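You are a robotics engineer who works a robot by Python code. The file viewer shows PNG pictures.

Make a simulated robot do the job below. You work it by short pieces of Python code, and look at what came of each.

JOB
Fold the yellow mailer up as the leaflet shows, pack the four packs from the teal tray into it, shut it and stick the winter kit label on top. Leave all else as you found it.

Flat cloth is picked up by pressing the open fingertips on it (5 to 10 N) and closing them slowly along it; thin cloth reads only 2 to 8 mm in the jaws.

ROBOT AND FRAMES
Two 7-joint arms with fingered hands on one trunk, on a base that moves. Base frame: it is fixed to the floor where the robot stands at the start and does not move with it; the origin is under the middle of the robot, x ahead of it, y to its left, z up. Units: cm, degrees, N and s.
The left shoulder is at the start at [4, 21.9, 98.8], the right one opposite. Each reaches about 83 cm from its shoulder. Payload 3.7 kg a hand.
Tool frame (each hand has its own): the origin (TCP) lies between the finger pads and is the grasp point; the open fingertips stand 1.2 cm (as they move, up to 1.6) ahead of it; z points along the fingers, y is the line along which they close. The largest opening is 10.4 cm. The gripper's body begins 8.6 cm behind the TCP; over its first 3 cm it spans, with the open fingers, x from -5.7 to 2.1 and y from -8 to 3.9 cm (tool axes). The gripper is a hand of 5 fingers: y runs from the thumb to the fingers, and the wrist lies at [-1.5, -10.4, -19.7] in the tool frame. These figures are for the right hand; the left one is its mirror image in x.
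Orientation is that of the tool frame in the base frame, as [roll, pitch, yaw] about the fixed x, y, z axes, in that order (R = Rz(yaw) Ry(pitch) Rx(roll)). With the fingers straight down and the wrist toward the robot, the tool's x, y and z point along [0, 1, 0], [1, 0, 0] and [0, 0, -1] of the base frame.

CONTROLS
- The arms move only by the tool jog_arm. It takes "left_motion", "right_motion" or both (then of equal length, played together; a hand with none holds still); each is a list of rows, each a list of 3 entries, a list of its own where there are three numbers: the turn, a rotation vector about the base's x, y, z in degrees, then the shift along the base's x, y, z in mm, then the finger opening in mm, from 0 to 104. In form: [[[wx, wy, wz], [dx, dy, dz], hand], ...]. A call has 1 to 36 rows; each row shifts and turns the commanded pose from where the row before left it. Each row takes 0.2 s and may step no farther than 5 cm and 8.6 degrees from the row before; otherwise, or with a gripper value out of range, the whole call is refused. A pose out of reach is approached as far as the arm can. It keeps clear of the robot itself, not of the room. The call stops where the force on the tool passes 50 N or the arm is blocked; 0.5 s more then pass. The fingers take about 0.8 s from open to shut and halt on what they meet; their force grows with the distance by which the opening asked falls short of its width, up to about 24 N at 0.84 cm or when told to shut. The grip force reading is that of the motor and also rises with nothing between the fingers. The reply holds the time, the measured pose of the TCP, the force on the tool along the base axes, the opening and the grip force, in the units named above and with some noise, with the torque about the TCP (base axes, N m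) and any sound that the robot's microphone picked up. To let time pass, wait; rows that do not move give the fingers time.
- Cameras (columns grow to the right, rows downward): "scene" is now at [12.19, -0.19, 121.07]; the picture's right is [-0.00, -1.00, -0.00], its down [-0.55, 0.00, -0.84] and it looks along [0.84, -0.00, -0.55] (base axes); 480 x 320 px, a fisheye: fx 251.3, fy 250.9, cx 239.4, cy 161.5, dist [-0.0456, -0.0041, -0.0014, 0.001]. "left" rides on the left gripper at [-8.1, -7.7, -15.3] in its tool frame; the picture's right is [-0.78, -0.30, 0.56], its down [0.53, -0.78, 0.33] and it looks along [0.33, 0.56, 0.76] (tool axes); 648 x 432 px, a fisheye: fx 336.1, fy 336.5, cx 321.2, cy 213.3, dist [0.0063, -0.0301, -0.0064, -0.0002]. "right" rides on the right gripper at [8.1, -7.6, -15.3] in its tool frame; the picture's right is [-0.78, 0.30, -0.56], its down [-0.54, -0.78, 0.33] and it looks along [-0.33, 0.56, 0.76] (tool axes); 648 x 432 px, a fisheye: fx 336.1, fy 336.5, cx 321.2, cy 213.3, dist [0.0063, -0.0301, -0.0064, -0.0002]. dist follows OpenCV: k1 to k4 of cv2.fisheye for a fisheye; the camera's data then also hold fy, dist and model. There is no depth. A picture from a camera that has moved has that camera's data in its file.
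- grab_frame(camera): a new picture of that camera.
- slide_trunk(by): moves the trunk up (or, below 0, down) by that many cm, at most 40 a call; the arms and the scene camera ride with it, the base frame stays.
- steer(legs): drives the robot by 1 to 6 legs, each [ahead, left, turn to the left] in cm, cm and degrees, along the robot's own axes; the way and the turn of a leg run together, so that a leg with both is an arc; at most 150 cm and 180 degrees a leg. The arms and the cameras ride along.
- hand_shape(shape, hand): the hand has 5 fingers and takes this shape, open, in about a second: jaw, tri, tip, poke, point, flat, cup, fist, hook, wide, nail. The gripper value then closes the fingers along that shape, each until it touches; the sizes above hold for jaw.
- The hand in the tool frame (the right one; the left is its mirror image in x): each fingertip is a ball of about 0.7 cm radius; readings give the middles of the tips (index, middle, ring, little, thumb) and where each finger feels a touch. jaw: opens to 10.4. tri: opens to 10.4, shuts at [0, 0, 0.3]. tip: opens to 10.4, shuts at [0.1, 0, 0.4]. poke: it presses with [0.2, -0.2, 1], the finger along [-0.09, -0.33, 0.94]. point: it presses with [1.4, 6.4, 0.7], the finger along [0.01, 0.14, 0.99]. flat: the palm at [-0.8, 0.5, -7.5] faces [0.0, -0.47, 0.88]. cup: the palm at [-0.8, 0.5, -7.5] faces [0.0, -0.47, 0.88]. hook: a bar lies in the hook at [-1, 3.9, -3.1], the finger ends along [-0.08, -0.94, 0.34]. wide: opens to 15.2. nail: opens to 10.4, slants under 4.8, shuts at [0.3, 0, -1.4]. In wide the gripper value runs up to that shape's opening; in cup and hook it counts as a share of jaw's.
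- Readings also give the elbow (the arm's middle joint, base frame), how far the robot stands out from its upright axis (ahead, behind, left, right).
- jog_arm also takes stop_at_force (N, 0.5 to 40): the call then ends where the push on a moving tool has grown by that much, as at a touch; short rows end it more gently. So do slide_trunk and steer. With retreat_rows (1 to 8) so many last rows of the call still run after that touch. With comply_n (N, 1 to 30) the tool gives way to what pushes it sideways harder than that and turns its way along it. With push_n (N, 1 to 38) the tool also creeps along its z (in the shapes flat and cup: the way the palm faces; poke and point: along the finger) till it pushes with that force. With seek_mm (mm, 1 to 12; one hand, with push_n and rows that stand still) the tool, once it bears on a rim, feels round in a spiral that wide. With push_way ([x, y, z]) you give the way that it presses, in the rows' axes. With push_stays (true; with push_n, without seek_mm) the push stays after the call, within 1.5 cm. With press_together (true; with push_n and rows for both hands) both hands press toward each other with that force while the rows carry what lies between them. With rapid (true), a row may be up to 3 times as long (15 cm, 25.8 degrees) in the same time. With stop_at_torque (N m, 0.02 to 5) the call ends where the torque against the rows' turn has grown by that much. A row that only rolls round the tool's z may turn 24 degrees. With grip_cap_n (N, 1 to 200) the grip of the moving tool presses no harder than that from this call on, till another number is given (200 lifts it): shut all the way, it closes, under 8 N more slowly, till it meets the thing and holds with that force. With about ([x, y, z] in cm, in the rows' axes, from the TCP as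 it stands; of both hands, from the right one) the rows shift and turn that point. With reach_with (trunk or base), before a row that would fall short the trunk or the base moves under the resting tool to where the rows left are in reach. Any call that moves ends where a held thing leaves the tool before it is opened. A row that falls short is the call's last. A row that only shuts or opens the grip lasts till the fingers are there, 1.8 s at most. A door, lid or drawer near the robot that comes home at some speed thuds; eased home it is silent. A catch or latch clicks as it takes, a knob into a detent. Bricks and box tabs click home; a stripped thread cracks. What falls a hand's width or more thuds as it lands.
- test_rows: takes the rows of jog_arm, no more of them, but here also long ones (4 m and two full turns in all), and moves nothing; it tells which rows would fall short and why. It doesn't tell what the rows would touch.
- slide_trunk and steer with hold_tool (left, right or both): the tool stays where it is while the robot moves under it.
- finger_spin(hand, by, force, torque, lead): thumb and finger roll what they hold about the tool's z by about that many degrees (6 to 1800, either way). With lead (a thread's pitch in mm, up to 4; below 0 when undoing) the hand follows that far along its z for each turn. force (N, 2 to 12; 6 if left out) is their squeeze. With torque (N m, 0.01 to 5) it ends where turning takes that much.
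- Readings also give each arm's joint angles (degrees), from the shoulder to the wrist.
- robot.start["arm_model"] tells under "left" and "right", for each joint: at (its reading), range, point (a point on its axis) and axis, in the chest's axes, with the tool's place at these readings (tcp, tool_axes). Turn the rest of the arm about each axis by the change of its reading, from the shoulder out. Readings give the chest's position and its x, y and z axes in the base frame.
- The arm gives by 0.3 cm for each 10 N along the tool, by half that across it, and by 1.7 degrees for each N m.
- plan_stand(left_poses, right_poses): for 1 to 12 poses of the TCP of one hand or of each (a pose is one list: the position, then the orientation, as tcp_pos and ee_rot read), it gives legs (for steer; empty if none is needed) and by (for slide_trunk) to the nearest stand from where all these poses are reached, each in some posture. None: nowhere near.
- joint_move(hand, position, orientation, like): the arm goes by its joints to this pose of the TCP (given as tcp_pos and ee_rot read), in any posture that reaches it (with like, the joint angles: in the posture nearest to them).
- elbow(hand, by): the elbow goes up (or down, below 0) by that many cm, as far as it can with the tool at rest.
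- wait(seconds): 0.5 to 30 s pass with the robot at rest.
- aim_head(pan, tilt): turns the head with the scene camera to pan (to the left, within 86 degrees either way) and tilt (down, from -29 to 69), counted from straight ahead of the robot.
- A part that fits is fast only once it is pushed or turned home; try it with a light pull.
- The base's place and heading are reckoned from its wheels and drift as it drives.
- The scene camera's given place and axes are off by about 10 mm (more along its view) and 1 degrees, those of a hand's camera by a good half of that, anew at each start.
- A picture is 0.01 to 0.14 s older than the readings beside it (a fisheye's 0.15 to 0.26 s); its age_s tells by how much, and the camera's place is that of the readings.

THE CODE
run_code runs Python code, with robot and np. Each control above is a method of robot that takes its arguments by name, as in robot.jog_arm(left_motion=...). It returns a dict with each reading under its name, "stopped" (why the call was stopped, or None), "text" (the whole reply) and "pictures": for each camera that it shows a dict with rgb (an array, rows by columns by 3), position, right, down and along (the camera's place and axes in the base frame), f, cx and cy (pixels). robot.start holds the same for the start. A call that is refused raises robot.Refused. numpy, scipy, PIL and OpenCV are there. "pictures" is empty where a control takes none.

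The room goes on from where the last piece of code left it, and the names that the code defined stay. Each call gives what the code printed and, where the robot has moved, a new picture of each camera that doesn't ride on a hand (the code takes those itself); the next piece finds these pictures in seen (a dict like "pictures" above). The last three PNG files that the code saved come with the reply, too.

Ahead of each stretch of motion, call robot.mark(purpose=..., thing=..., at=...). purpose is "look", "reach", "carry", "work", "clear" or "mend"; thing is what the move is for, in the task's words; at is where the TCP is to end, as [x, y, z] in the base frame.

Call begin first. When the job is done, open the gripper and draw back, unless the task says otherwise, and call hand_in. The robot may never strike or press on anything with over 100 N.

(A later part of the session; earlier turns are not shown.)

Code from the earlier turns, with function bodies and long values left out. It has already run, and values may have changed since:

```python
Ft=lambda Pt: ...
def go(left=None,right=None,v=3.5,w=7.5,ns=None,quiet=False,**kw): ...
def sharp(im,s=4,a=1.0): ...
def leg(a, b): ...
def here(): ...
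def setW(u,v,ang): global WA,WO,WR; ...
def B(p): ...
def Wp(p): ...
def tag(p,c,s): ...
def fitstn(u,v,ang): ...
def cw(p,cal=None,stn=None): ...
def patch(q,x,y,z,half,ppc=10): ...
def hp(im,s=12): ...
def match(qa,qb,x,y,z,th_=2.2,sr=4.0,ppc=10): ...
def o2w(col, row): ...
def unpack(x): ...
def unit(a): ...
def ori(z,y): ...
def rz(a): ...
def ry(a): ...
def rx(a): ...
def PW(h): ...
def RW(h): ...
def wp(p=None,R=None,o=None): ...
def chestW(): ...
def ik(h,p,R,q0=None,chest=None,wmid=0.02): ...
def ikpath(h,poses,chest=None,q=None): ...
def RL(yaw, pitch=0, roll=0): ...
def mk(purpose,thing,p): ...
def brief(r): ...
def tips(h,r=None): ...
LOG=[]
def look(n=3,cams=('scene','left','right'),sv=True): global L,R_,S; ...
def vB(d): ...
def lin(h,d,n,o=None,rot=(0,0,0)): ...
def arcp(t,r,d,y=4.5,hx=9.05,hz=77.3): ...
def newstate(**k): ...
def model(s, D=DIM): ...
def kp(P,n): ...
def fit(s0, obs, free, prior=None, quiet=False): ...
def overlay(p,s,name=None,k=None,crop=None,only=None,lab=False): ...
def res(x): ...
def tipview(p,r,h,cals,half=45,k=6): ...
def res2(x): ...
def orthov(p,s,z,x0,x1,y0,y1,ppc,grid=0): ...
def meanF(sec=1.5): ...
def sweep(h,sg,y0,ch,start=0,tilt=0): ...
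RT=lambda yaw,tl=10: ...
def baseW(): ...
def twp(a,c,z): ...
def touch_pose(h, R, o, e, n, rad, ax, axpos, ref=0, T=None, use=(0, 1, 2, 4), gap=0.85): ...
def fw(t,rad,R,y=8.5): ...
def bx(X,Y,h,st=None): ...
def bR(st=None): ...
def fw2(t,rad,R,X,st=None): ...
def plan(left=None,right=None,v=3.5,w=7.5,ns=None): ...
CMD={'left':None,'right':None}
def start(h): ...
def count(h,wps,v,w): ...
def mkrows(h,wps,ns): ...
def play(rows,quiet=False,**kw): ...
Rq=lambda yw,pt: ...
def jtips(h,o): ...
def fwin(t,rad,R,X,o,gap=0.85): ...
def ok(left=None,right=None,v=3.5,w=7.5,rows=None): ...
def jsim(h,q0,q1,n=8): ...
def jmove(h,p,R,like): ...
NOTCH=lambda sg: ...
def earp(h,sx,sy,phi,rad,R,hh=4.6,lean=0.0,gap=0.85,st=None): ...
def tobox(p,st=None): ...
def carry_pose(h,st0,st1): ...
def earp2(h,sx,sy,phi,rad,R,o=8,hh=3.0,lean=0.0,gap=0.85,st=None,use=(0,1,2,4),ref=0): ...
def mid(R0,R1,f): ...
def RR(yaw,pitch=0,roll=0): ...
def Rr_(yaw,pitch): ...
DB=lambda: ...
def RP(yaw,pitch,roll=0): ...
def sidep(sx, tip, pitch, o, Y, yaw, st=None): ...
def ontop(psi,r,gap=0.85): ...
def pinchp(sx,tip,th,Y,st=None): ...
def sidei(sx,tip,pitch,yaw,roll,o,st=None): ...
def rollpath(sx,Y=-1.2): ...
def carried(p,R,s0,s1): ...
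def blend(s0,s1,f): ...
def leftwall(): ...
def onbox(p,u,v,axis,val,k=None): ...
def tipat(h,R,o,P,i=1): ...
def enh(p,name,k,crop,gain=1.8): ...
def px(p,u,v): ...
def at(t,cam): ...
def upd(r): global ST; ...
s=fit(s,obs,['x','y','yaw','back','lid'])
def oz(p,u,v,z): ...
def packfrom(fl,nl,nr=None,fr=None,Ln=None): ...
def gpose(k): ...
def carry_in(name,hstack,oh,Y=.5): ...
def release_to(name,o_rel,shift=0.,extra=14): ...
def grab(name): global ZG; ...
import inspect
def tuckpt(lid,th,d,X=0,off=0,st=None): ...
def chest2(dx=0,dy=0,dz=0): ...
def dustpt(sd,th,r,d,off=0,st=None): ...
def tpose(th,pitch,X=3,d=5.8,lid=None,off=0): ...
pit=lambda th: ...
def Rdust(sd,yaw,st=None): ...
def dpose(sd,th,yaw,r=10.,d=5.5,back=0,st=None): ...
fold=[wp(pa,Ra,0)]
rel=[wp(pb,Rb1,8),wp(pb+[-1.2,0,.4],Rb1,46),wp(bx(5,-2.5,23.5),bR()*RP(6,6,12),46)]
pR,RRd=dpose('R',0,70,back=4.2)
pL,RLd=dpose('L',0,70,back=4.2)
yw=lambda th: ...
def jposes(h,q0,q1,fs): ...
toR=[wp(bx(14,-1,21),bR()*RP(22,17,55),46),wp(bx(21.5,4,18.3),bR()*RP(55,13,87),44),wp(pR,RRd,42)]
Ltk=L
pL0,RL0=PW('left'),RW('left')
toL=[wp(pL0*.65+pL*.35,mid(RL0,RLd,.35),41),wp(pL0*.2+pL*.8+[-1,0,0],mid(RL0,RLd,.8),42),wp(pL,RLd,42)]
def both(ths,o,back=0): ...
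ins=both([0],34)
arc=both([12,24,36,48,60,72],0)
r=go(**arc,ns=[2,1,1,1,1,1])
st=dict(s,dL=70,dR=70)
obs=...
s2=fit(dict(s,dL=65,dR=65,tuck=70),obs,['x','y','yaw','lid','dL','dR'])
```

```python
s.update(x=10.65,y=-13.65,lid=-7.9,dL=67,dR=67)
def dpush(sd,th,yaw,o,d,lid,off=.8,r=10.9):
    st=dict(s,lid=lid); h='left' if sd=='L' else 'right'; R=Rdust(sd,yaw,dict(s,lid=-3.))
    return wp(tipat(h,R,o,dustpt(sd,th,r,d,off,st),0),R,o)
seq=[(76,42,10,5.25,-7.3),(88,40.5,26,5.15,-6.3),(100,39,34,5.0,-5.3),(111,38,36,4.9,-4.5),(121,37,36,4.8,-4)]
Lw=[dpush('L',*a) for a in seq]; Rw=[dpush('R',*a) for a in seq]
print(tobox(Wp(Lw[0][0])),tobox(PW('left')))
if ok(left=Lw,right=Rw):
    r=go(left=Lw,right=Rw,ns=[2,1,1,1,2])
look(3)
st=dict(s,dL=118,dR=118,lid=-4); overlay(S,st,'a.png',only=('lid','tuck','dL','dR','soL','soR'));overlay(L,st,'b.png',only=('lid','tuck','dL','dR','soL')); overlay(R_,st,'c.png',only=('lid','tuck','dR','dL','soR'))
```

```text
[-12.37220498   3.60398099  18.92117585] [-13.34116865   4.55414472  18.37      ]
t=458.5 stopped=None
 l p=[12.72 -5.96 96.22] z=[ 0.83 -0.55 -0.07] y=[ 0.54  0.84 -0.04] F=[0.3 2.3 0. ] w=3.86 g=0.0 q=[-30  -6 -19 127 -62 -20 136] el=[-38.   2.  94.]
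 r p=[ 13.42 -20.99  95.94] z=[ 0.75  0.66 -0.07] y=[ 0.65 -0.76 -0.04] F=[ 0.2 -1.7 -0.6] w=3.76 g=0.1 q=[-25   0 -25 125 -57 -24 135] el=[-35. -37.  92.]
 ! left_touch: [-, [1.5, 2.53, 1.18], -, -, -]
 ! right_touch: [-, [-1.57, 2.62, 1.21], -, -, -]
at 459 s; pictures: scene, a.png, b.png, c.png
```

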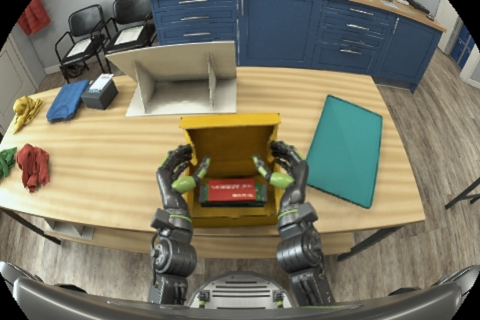

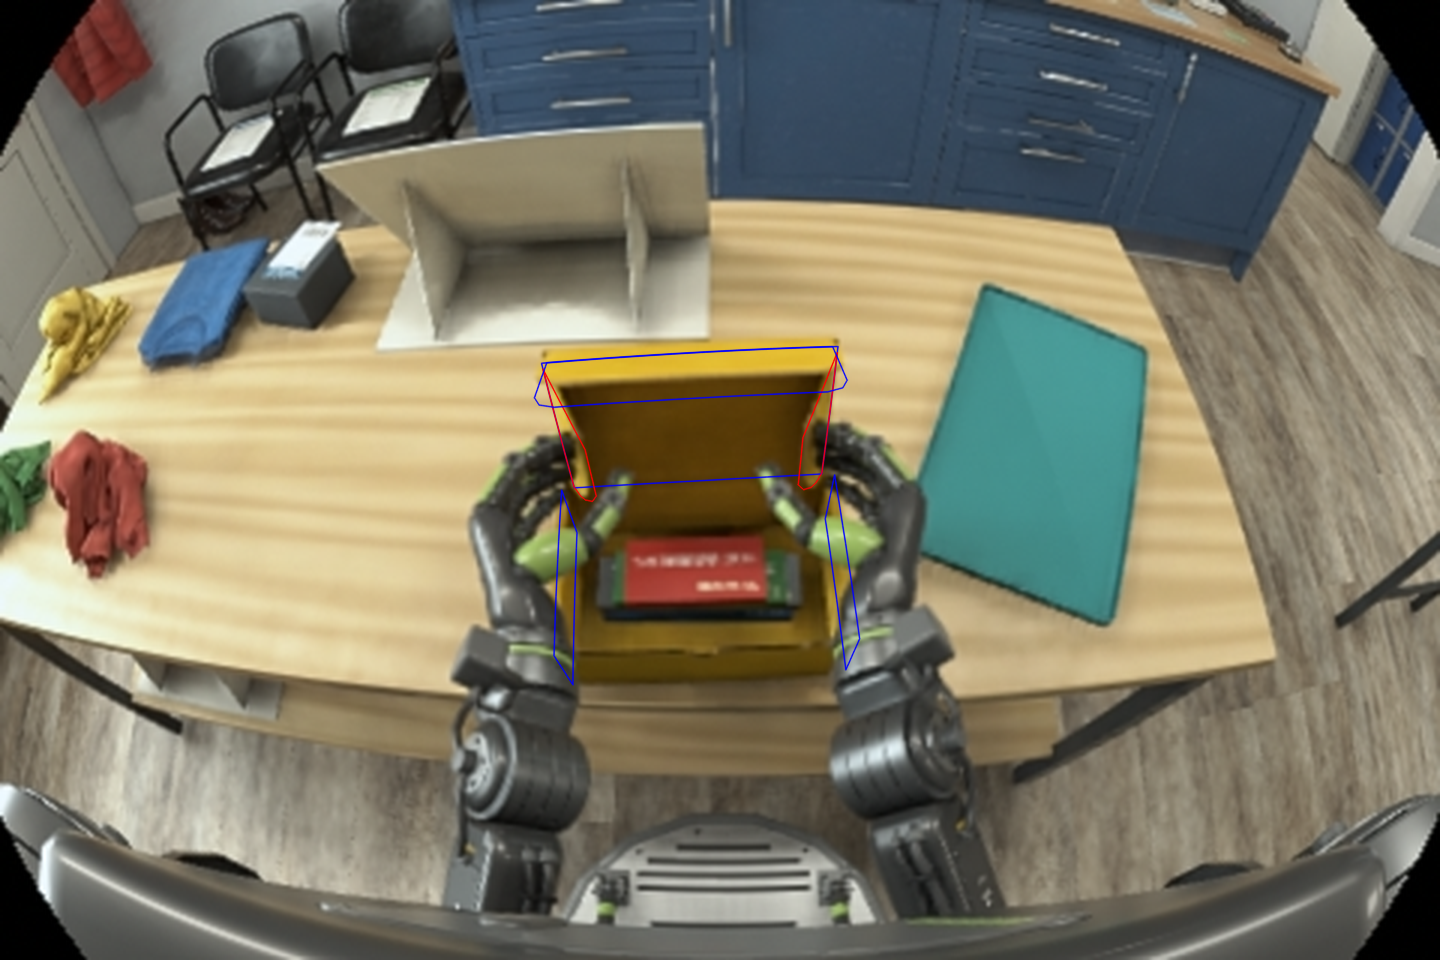

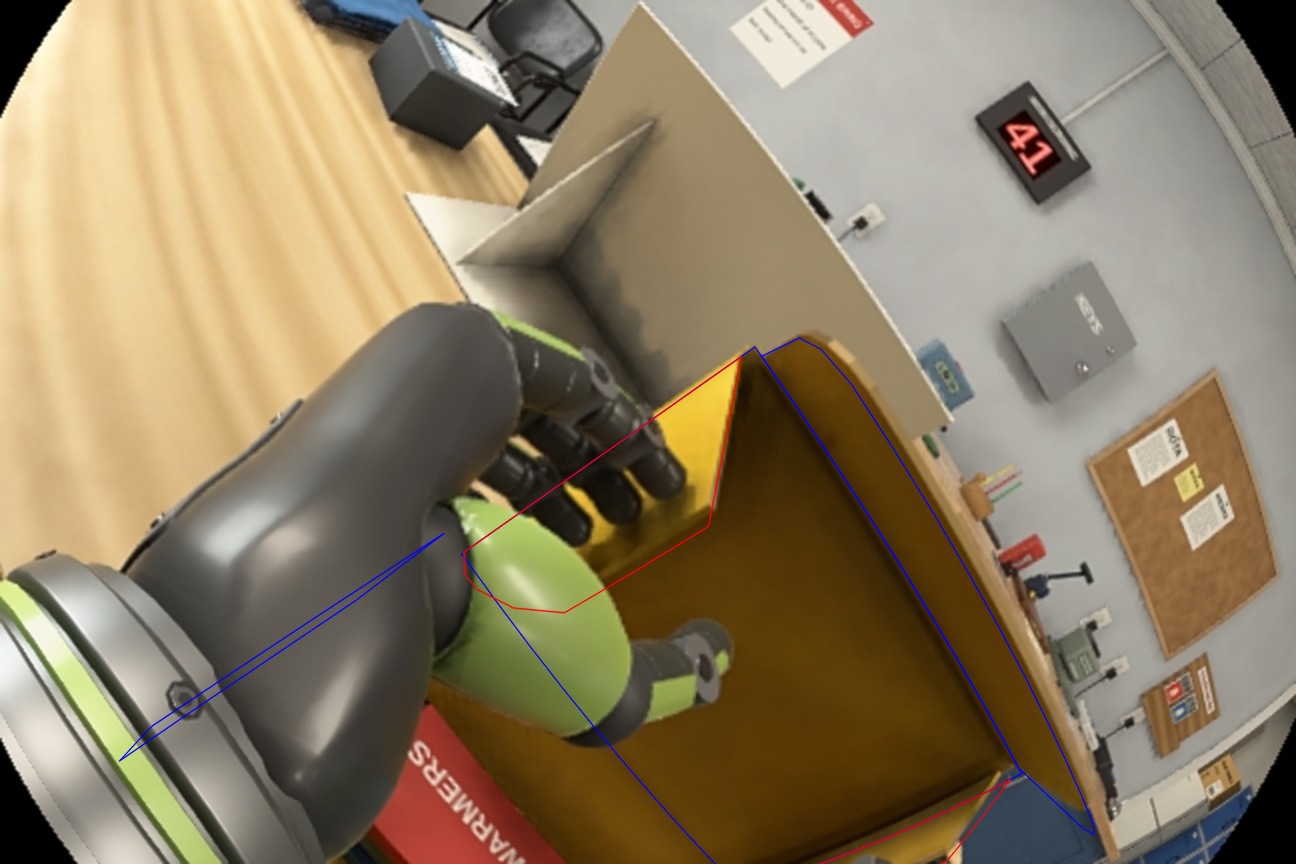

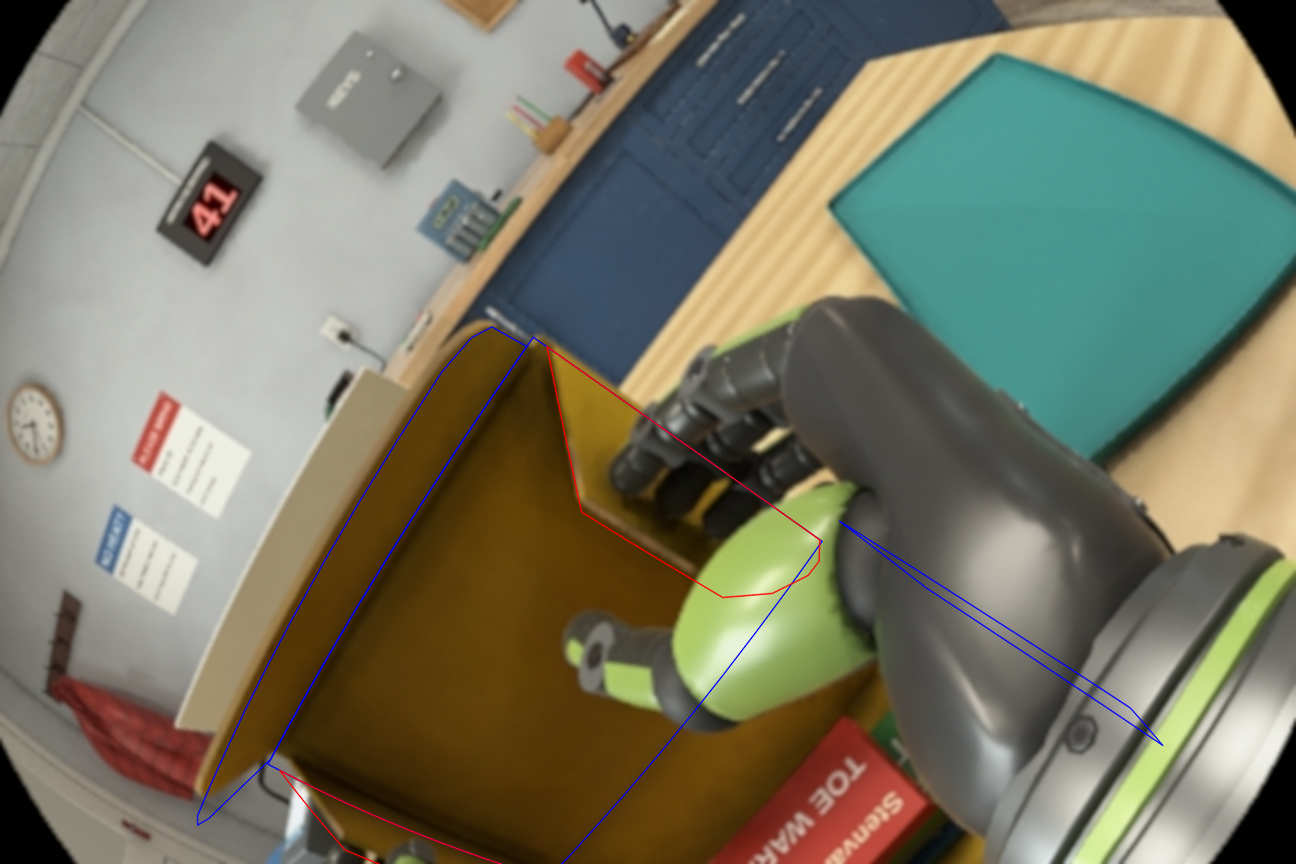

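```python
CMD['left']=CMD['right']=None
def off(h,dX,dY,dh,dyaw=0,o=None):
    return wp(PW(h)+rz(s['yaw']).apply([dX,dY,dh]),rz(dyaw)*RW(h),o)
Lw=[off('left',-2.2,-.3,0,-2,38),off('left',-5.5,-1.3,0,-6,42)]
Rw=[off('right',2.2,-.3,0,2,38),off('right',5.5,-1.3,0,6,42)]
mk('clear','both dust flaps',Wp(Rw[-1][0]))
r=go(left=Lw,right=Rw,ns=[2,2])
look(3)
st=dict(s,dL=86,dR=86,lid=-7); overlay(S,st,'a.png',only=('lid','tuck','dL','dR','soL','soR'));overlay(L,st,'b.png',only=('lid','tuck','dL','dR','soL')); overlay(R_,st,'c.png',only=('lid','tuck','dR','dL','soR'))
```

```text
t=460.9 stopped=None
 l p=[10.89 -0.67 96.07] z=[ 0.78 -0.63 -0.07] y=[ 0.63  0.78 -0.04] F=[-0.3 -0.4  0. ] w=4.27 g=0.0 q=[-32  12 -13 132 -49 -20 141] el=[-39.  12.  94.]
 r p=[ 12.67 -26.46  96.14] z=[ 0.68  0.73 -0.06] y=[ 0.73 -0.68 -0.05] F=[-0.3 -0.1 -0.4] w=4.01 g=0.0 q=[-25  17 -19 129 -42 -22 138] el=[-35. -46.  93.]
at 461 s; pictures: scene, a.png, b.png, c.png
```

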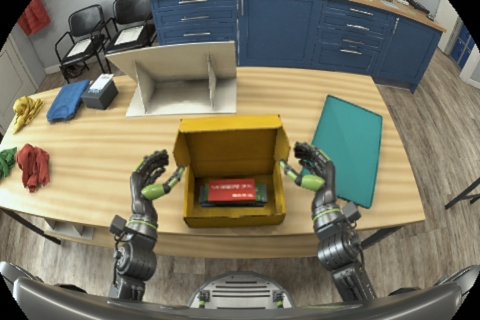

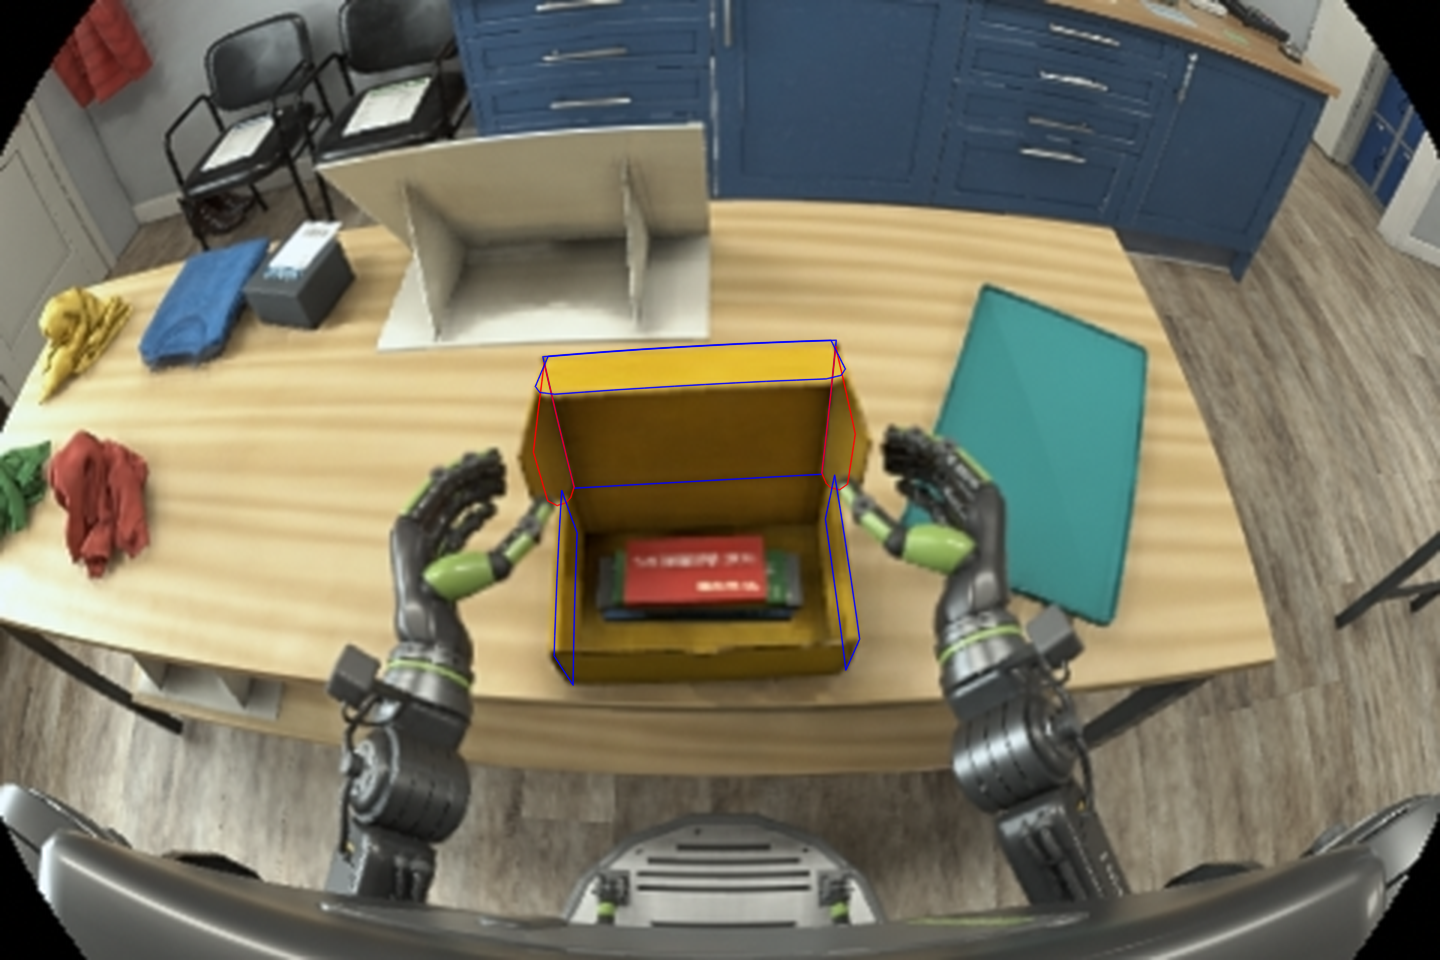

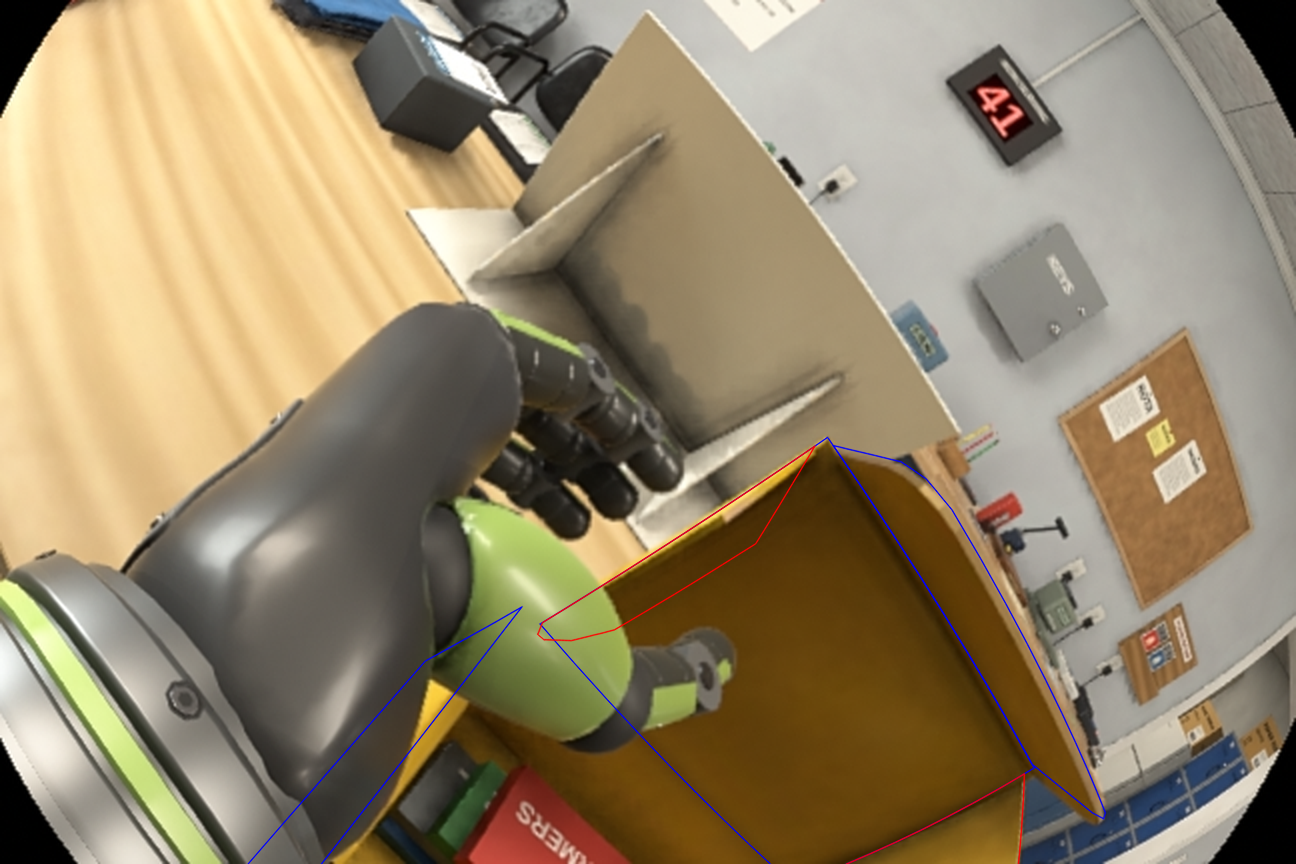

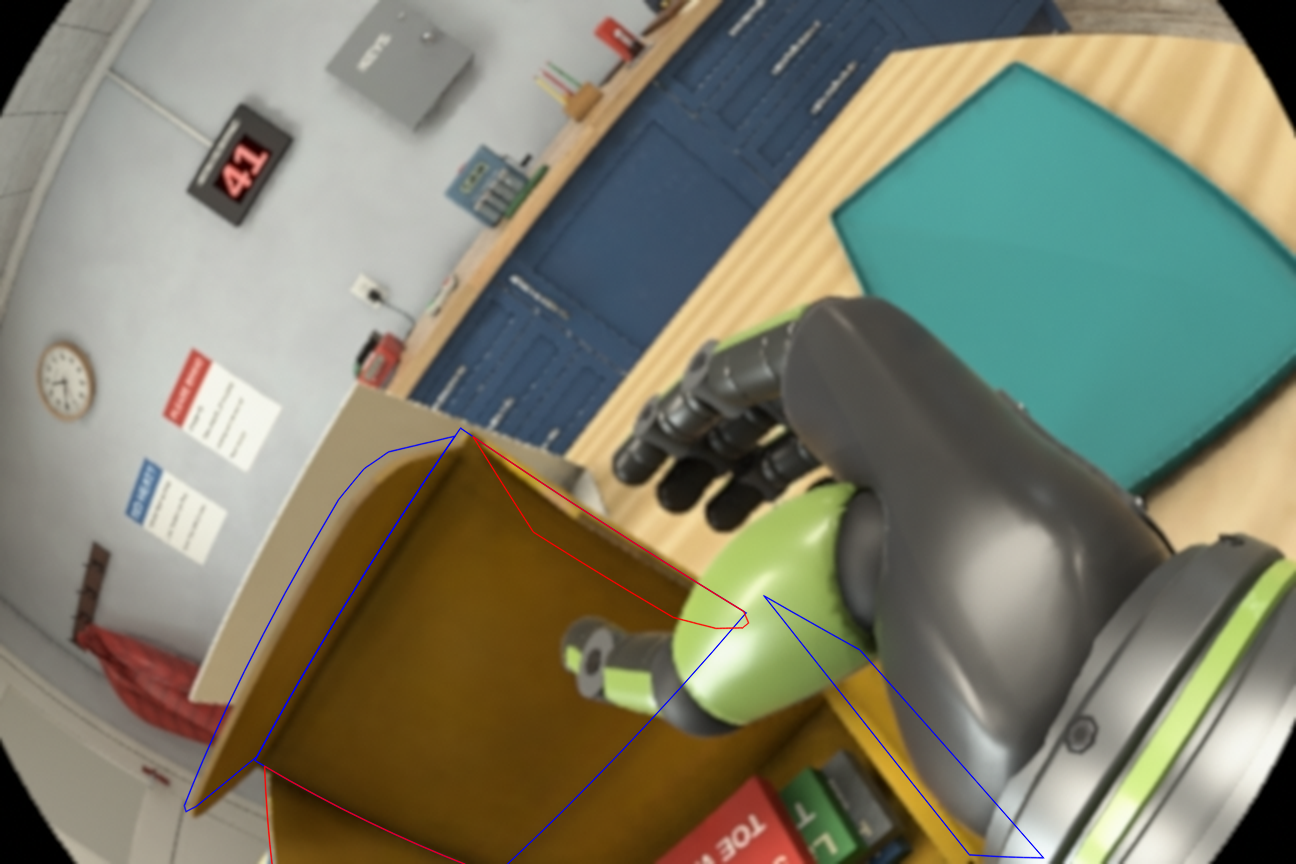

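```python
Sa,La,Ra_=LOG[-6:-3]
obs=[(Sa,('lid',1),544,355),(Sa,('lid',2),837,341),(La,('lid',1),753,345),(Ra_,('lid',2),534,338),(La,('dL',5),714,511),(Ra_,('dR',5),582,500),(La,('dR',5),962,838),(Ra_,('dL',5),343,838),(Sa,('dL',5),580,432)]
sa=fit(dict(s,dL=115,dR=115),obs,['lid','dL','dR'])
obs=[(S,('soL',1),553,656),(S,('soR',1),860,638),(S,('soL',0),571,683),(S,('soR',0),849,670),(S,('lid',1),542,359),(S,('lid',2),837,343),(L,('lid',1),828,440),(R_,('lid',2),465,437),(L,('dL',5),724,520),(R_,('dR',5),574,516),(S,('dL',5),520,455),(S,('dR',5),871,440)]
sb=fit(dict(s,dL=76,dR=76),obs,['x','y','lid','dL','dR'])
```

```text
{'lid': -7.1, 'dL': 116.5, 'dR': 117.8}
res [0.6 0.8 0.7 0.9 0.7 2.5 3.  1.7 3. ]
{'x': 10.7, 'y': -13.7, 'lid': -4.6, 'dL': 76.2, 'dR': 76.6}
res [0.5 0.3 0.8 1.3 0.8 0.6 0.3 2.  0.4 2.3 1.3 0.6]
at 461 s; pictures: none, as the robot has not moved
```

```python
s.update(x=10.7,y=-13.65,lid=-4.6,dL=76,dR=76)
seq=[(82,42,38,5.3,-4.6),(100,39.5,36,5.1,-5.),(116,38,36,4.9,-6),(125,37,36,4.8,-7),(132,37,36,4.7,-7.7)]
Lw=[dpush('L',*a) for a in seq]; Rw=[dpush('R',*a) for a in seq]
if ok(left=Lw,right=Rw):
    mk('work','fold both dust flaps further in',Wp(Rw[-1][0]))
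    r=go(left=Lw,right=Rw,ns=[2,1,1,1,2])
look(3)
st=dict(s,dL=129,dR=129,lid=-8); overlay(S,st,'a.png',only=('lid','tuck','dL','dR','soL','soR'));overlay(L,st,'b.png',only=('lid','tuck','dL','dR','soL')); overlay(R_,st,'c.png',only=('lid','tuck','dR','dL','soR'))
```

```text
t=462.8 stopped=None
 l p=[14.18 -6.81 95.96] z=[ 0.84 -0.54 -0.07] y=[ 0.54  0.84 -0.05] F=[-0.9  2.3 -0.2] w=3.68 g=0.1 q=[-25  -1 -24 125 -65 -28 143] el=[-35.   5.  92.]
 r p=[ 14.95 -20.1   95.84] z=[ 0.75  0.66 -0.07] y=[ 0.65 -0.75 -0.04] F=[-1.1 -3.2  0.2] w=3.66 g=0.1 q=[-21   1 -27 122 -58 -27 138] el=[-33. -37.  91.]
 ! left_touch: [-, [1.57, 2.45, 1.16], -, -, -]
 ! right_touch: [-, [-1.45, 2.34, 1.09], -, -, -]
at 463 s; pictures: scene, a.png, b.png, c.png
```

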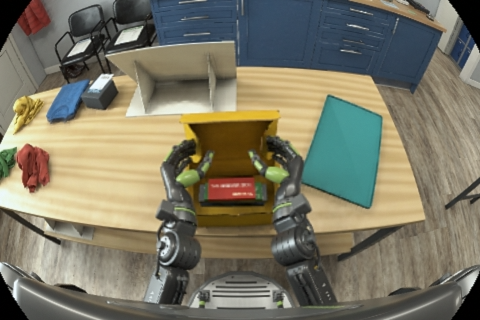

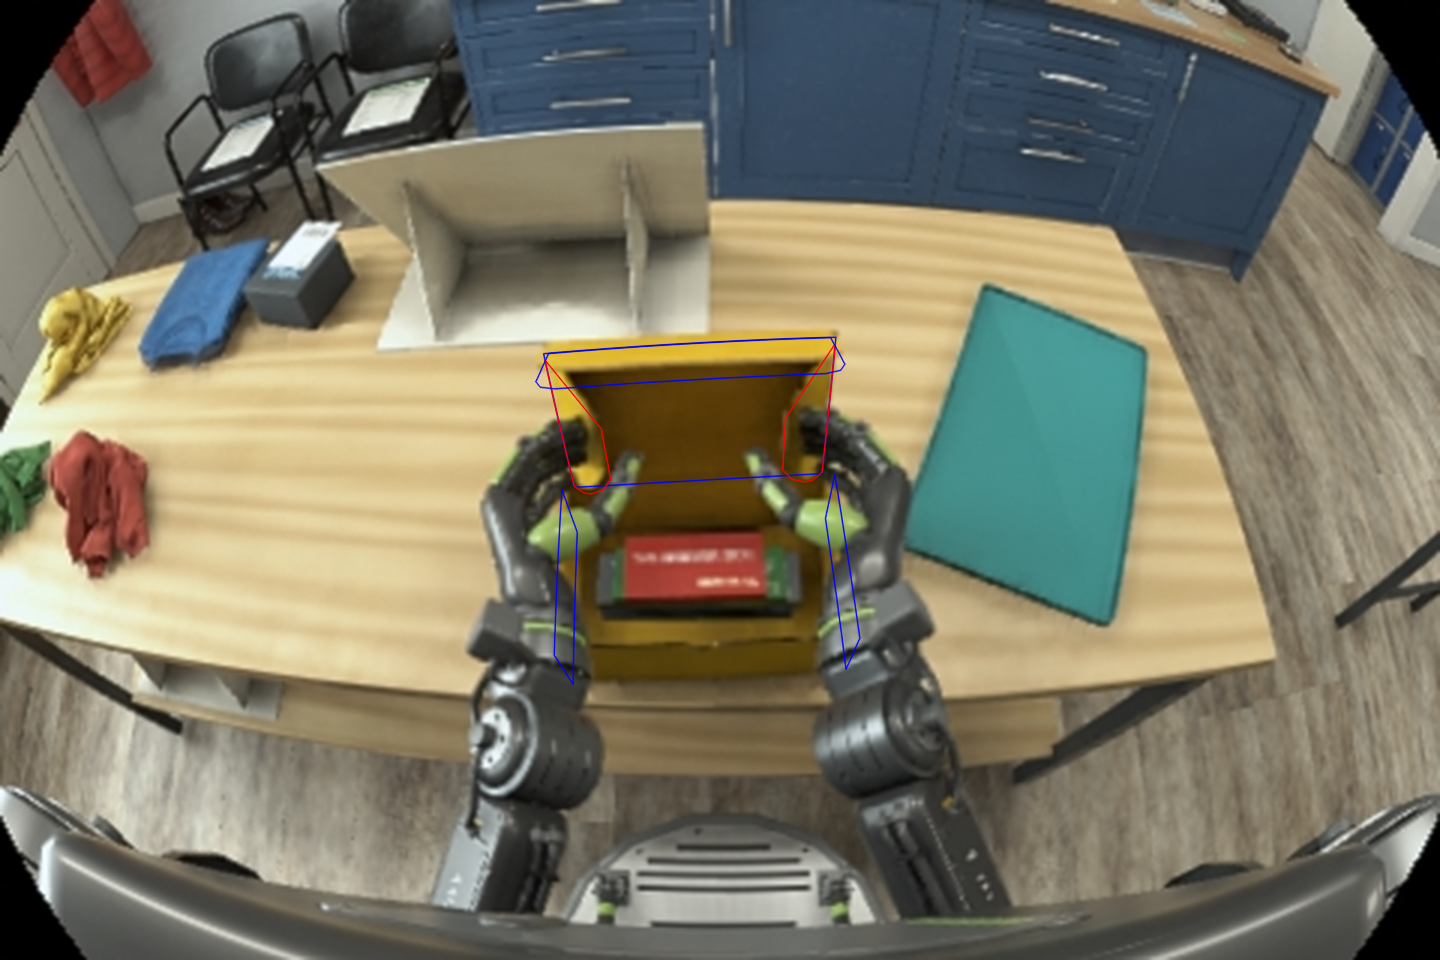

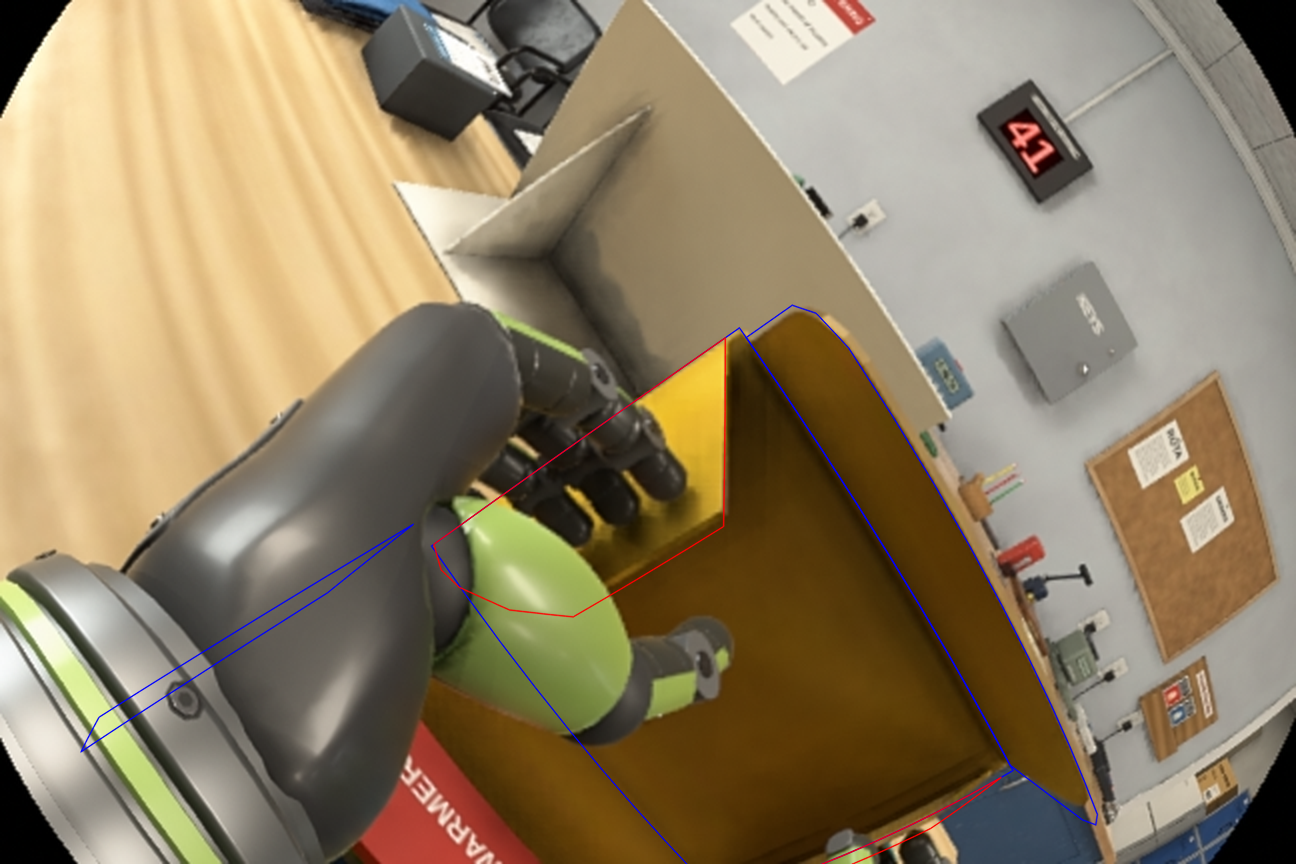

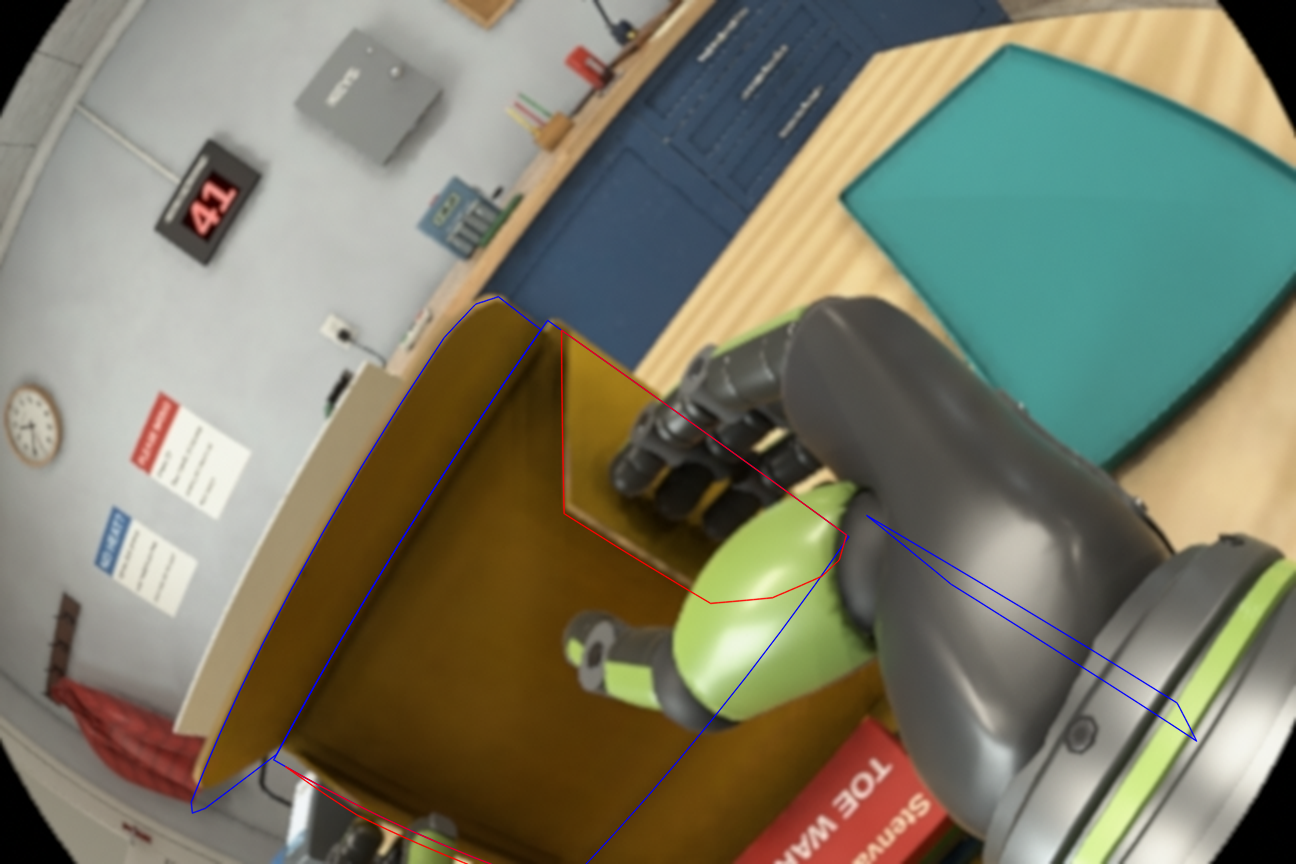

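```python
HY,HH=7.8,7.9
def lidpt(al,r,off=.85):
    a=np.radians(al); return np.array([HY-r*np.cos(a)+off*np.sin(a),HH+r*np.sin(a)+off*np.cos(a)])
def tkpt(al,th,d,off=.85):
    b=np.radians(th-al); return lidpt(al,15,0)+d*np.array([-np.cos(b),-np.sin(b)])+off*np.array([-np.sin(b),np.cos(b)])
XC=-3.5; YAWC=0
def fpose(al,r,pitch,o,off=.85):
    F=lidpt(al,r,off); R=bR()*RP(0,pitch)
    return wp(tipat('right',R,o,bx(XC+1.1,F[0],F[1]),1),R,o)
def cpose(al,r,th,d,pr=False):
    F=lidpt(al,r); T=tkpt(al,th,d); D=F-T; n=np.linalg.norm(D)
    o=(np.sqrt(n*n-.04)-1.45)*10; pitch=90-np.degrees(np.arctan2(D[1],D[0]))-np.degrees(.2/n)
    if pr: print('al',al,'th',th,'pitch %.0f o %.0f'%(pitch,o),'F',F.round(1),'T',T.round(1),'tip',tkpt(al,th,7.3,0).round(2))
    return fpose(al,r,pitch,o)
CMD['left']=CMD['right']=None
outL=[dpush('L',112,38,36,5.,-6.5),dpush('L',88,41,40,5.6,-5),off('left',-8,-3.2,0,-8,50)]
outR=[dpush('R',112,38,36,5.,-6.5),dpush('R',88,41,40,5.6,-5),off('right',8,-3.2,0,8,50)]
up=[wp(bx(13,-2,26.5),bR()*RP(28,35,55),75),wp(bx(4,2,30),bR()*RP(8,70,15),100),fpose(96.5,19.5,83,104,1.7),fpose(96.5,13.3,85,104,1.6)]
ph1=[fpose(a,r_,p_,104) for a,r_,p_ in ((92,13.3,85),(80,13.1,84),(65,12.9,83),(50,12.7,81),(35,12.5,79))]
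ph2=[cpose(*a,pr=True) for a in ((35,12.4,73,5.1),(34,11.4,85,4.8),(32.5,10.4,97,4.6),(31,9.6,107,4.4),(24,9.5,106,4.4))]
ph4=[fpose(22,9.7,70,85),fpose(10,10.5,74,85),fpose(0,11,78,85)]
print(ok(right=outR+up)); print(ok(right=outR+up+ph1)); print(ok(right=outR+up+ph1+ph2)); print(ok(right=outR+up+ph1+ph2+ph4))
print(ok(left=outL+[wp(bx(-16,6,10),bR()*RL(-75,5),104),wp(bx(-7.5,7.2,7),bR()*RL(-88,8),104)]))
```

```text
al 35 th 73 pitch 75 o 59 F [-1.9 15.7] T [-9. 14.] tip [-10.24  12.01]
al 34 th 85 pitch 74 o 59 F [-1.2 15. ] T [-8.3 13.1] tip [-9.23 10.61]
al 32.5 th 97 pitch 72 o 59 F [-0.5 14.2] T [-7.6 12.2] tip [-7.99  9.37]
al 31 th 107 pitch 72 o 58 F [ 0.  13.6] T [-6.9 11.6] tip [-6.82  8.54]
al 24 th 106 pitch 66 o 59 F [-0.5 12.5] T [-7.4  9.8] tip [-6.92  6.77]
TEST: right hand would fall short: row 8, 9, 10, 11, 12, 13, 14, 15, 16, 17 (row 8: joint 4 at its end (1 is at the shoulder); short by 0.3 cm and 1.0 degrees; another posture of the arm reaches the last pose; with reach_with the robot looks for a place from which the rows are in reach)
False
TEST: right hand would fall short: row 8, 9, 10, 11, 12, 13, 14, 15, 16, 17 (row 8: joint 4 at its end (1 is at the shoulder); short by 0.3 cm and 1.0 degrees; another posture of the arm reaches the last pose; with reach_with the robot looks for a place from which the rows are in reach)
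False
TEST: right hand would fall short: row 8, 9, 10, 11, 12, 13, 14, 15, 16, 17 (row 8: joint 4 at its end (1 is at the shoulder); short by 0.3 cm and 1.0 degrees; another posture of the arm reaches the last pose; with reach_with the robot looks for a place from which the rows are in reach)
False
TEST: right hand would fall short: row 8, 9, 10, 11, 12, 13, 14, 15, 16, 17 (row 8: joint 4 at its end (1 is at the shoulder); short by 0.3 cm and 1.0 degrees; another posture of the arm reaches the last pose; with reach_with the robot looks for a place from which the rows are in reach)
False
True
at 463 s; pictures: scene
```

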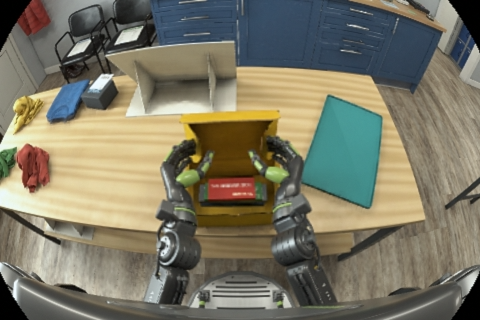

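```python
mk('clear','both dust flaps',Wp(outR[1][0])+[-10,-1,0])
outL2=[outL[0],dpush('L',86,41,40,5.5,-5,off=1.3)]; outR2=[outR[0],dpush('R',86,41,40,5.5,-5,off=1.3)]
r=go(left=outL2,right=outR2,ns=[2,2])
r=upd(robot.steer(legs=[[-10,0,0]])); CMD['left']=CMD['right']=None; brief(r); print(baseW())
look(3)
st=dict(s,dL=87,dR=87,lid=-5); overlay(S,st,'a.png',only=('lid','tuck','dL','dR','soL','soR'));overlay(L,st,'b.png',only=('lid','tuck','dL','dR','soL')); overlay(R_,st,'c.png',only=('lid','tuck','dR','dL','soR'))
```

```text
t=464.1 stopped=None
 l p=[11.57 -2.64 96.2 ] z=[ 0.79 -0.61 -0.06] y=[ 0.6   0.8  -0.05] F=[0.6 0.2 0.2] w=3.98 g=0.1 q=[-29  11 -19 131 -56 -25 145] el=[-38.  11.  94.]
 r p=[ 13.05 -24.2   96.2 ] z=[ 0.71  0.71 -0.06] y=[ 0.7  -0.71 -0.06] F=[-0.5 -0.8  1.2] w=3.92 g=0.0 q=[-23  13 -23 128 -49 -25 140] el=[-34. -44.  92.]
t=465.8 stopped=None
 l p=[ 1.2  -2.49 96.25] z=[ 0.8  -0.6  -0.06] y=[ 0.6   0.8  -0.06] F=[0.  0.  0.2] w=3.98 g=0.1 q=[-29  11 -19 131 -56 -25 145] el=[-48.  11.  94.]
 r p=[  3.02 -24.13  96.2 ] z=[ 0.7   0.71 -0.06] y=[ 0.71 -0.7  -0.06] F=[-1.1  0.5 -0.4] w=3.93 g=0.0 q=[-23  13 -23 128 -49 -25 140] el=[-44. -44.  92.]
(np.float64(-38.17457790191153), np.float64(-15.576368347806524), 0.7999999999999545)
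at 466 s; pictures: scene, a.png, b.png, c.png
```

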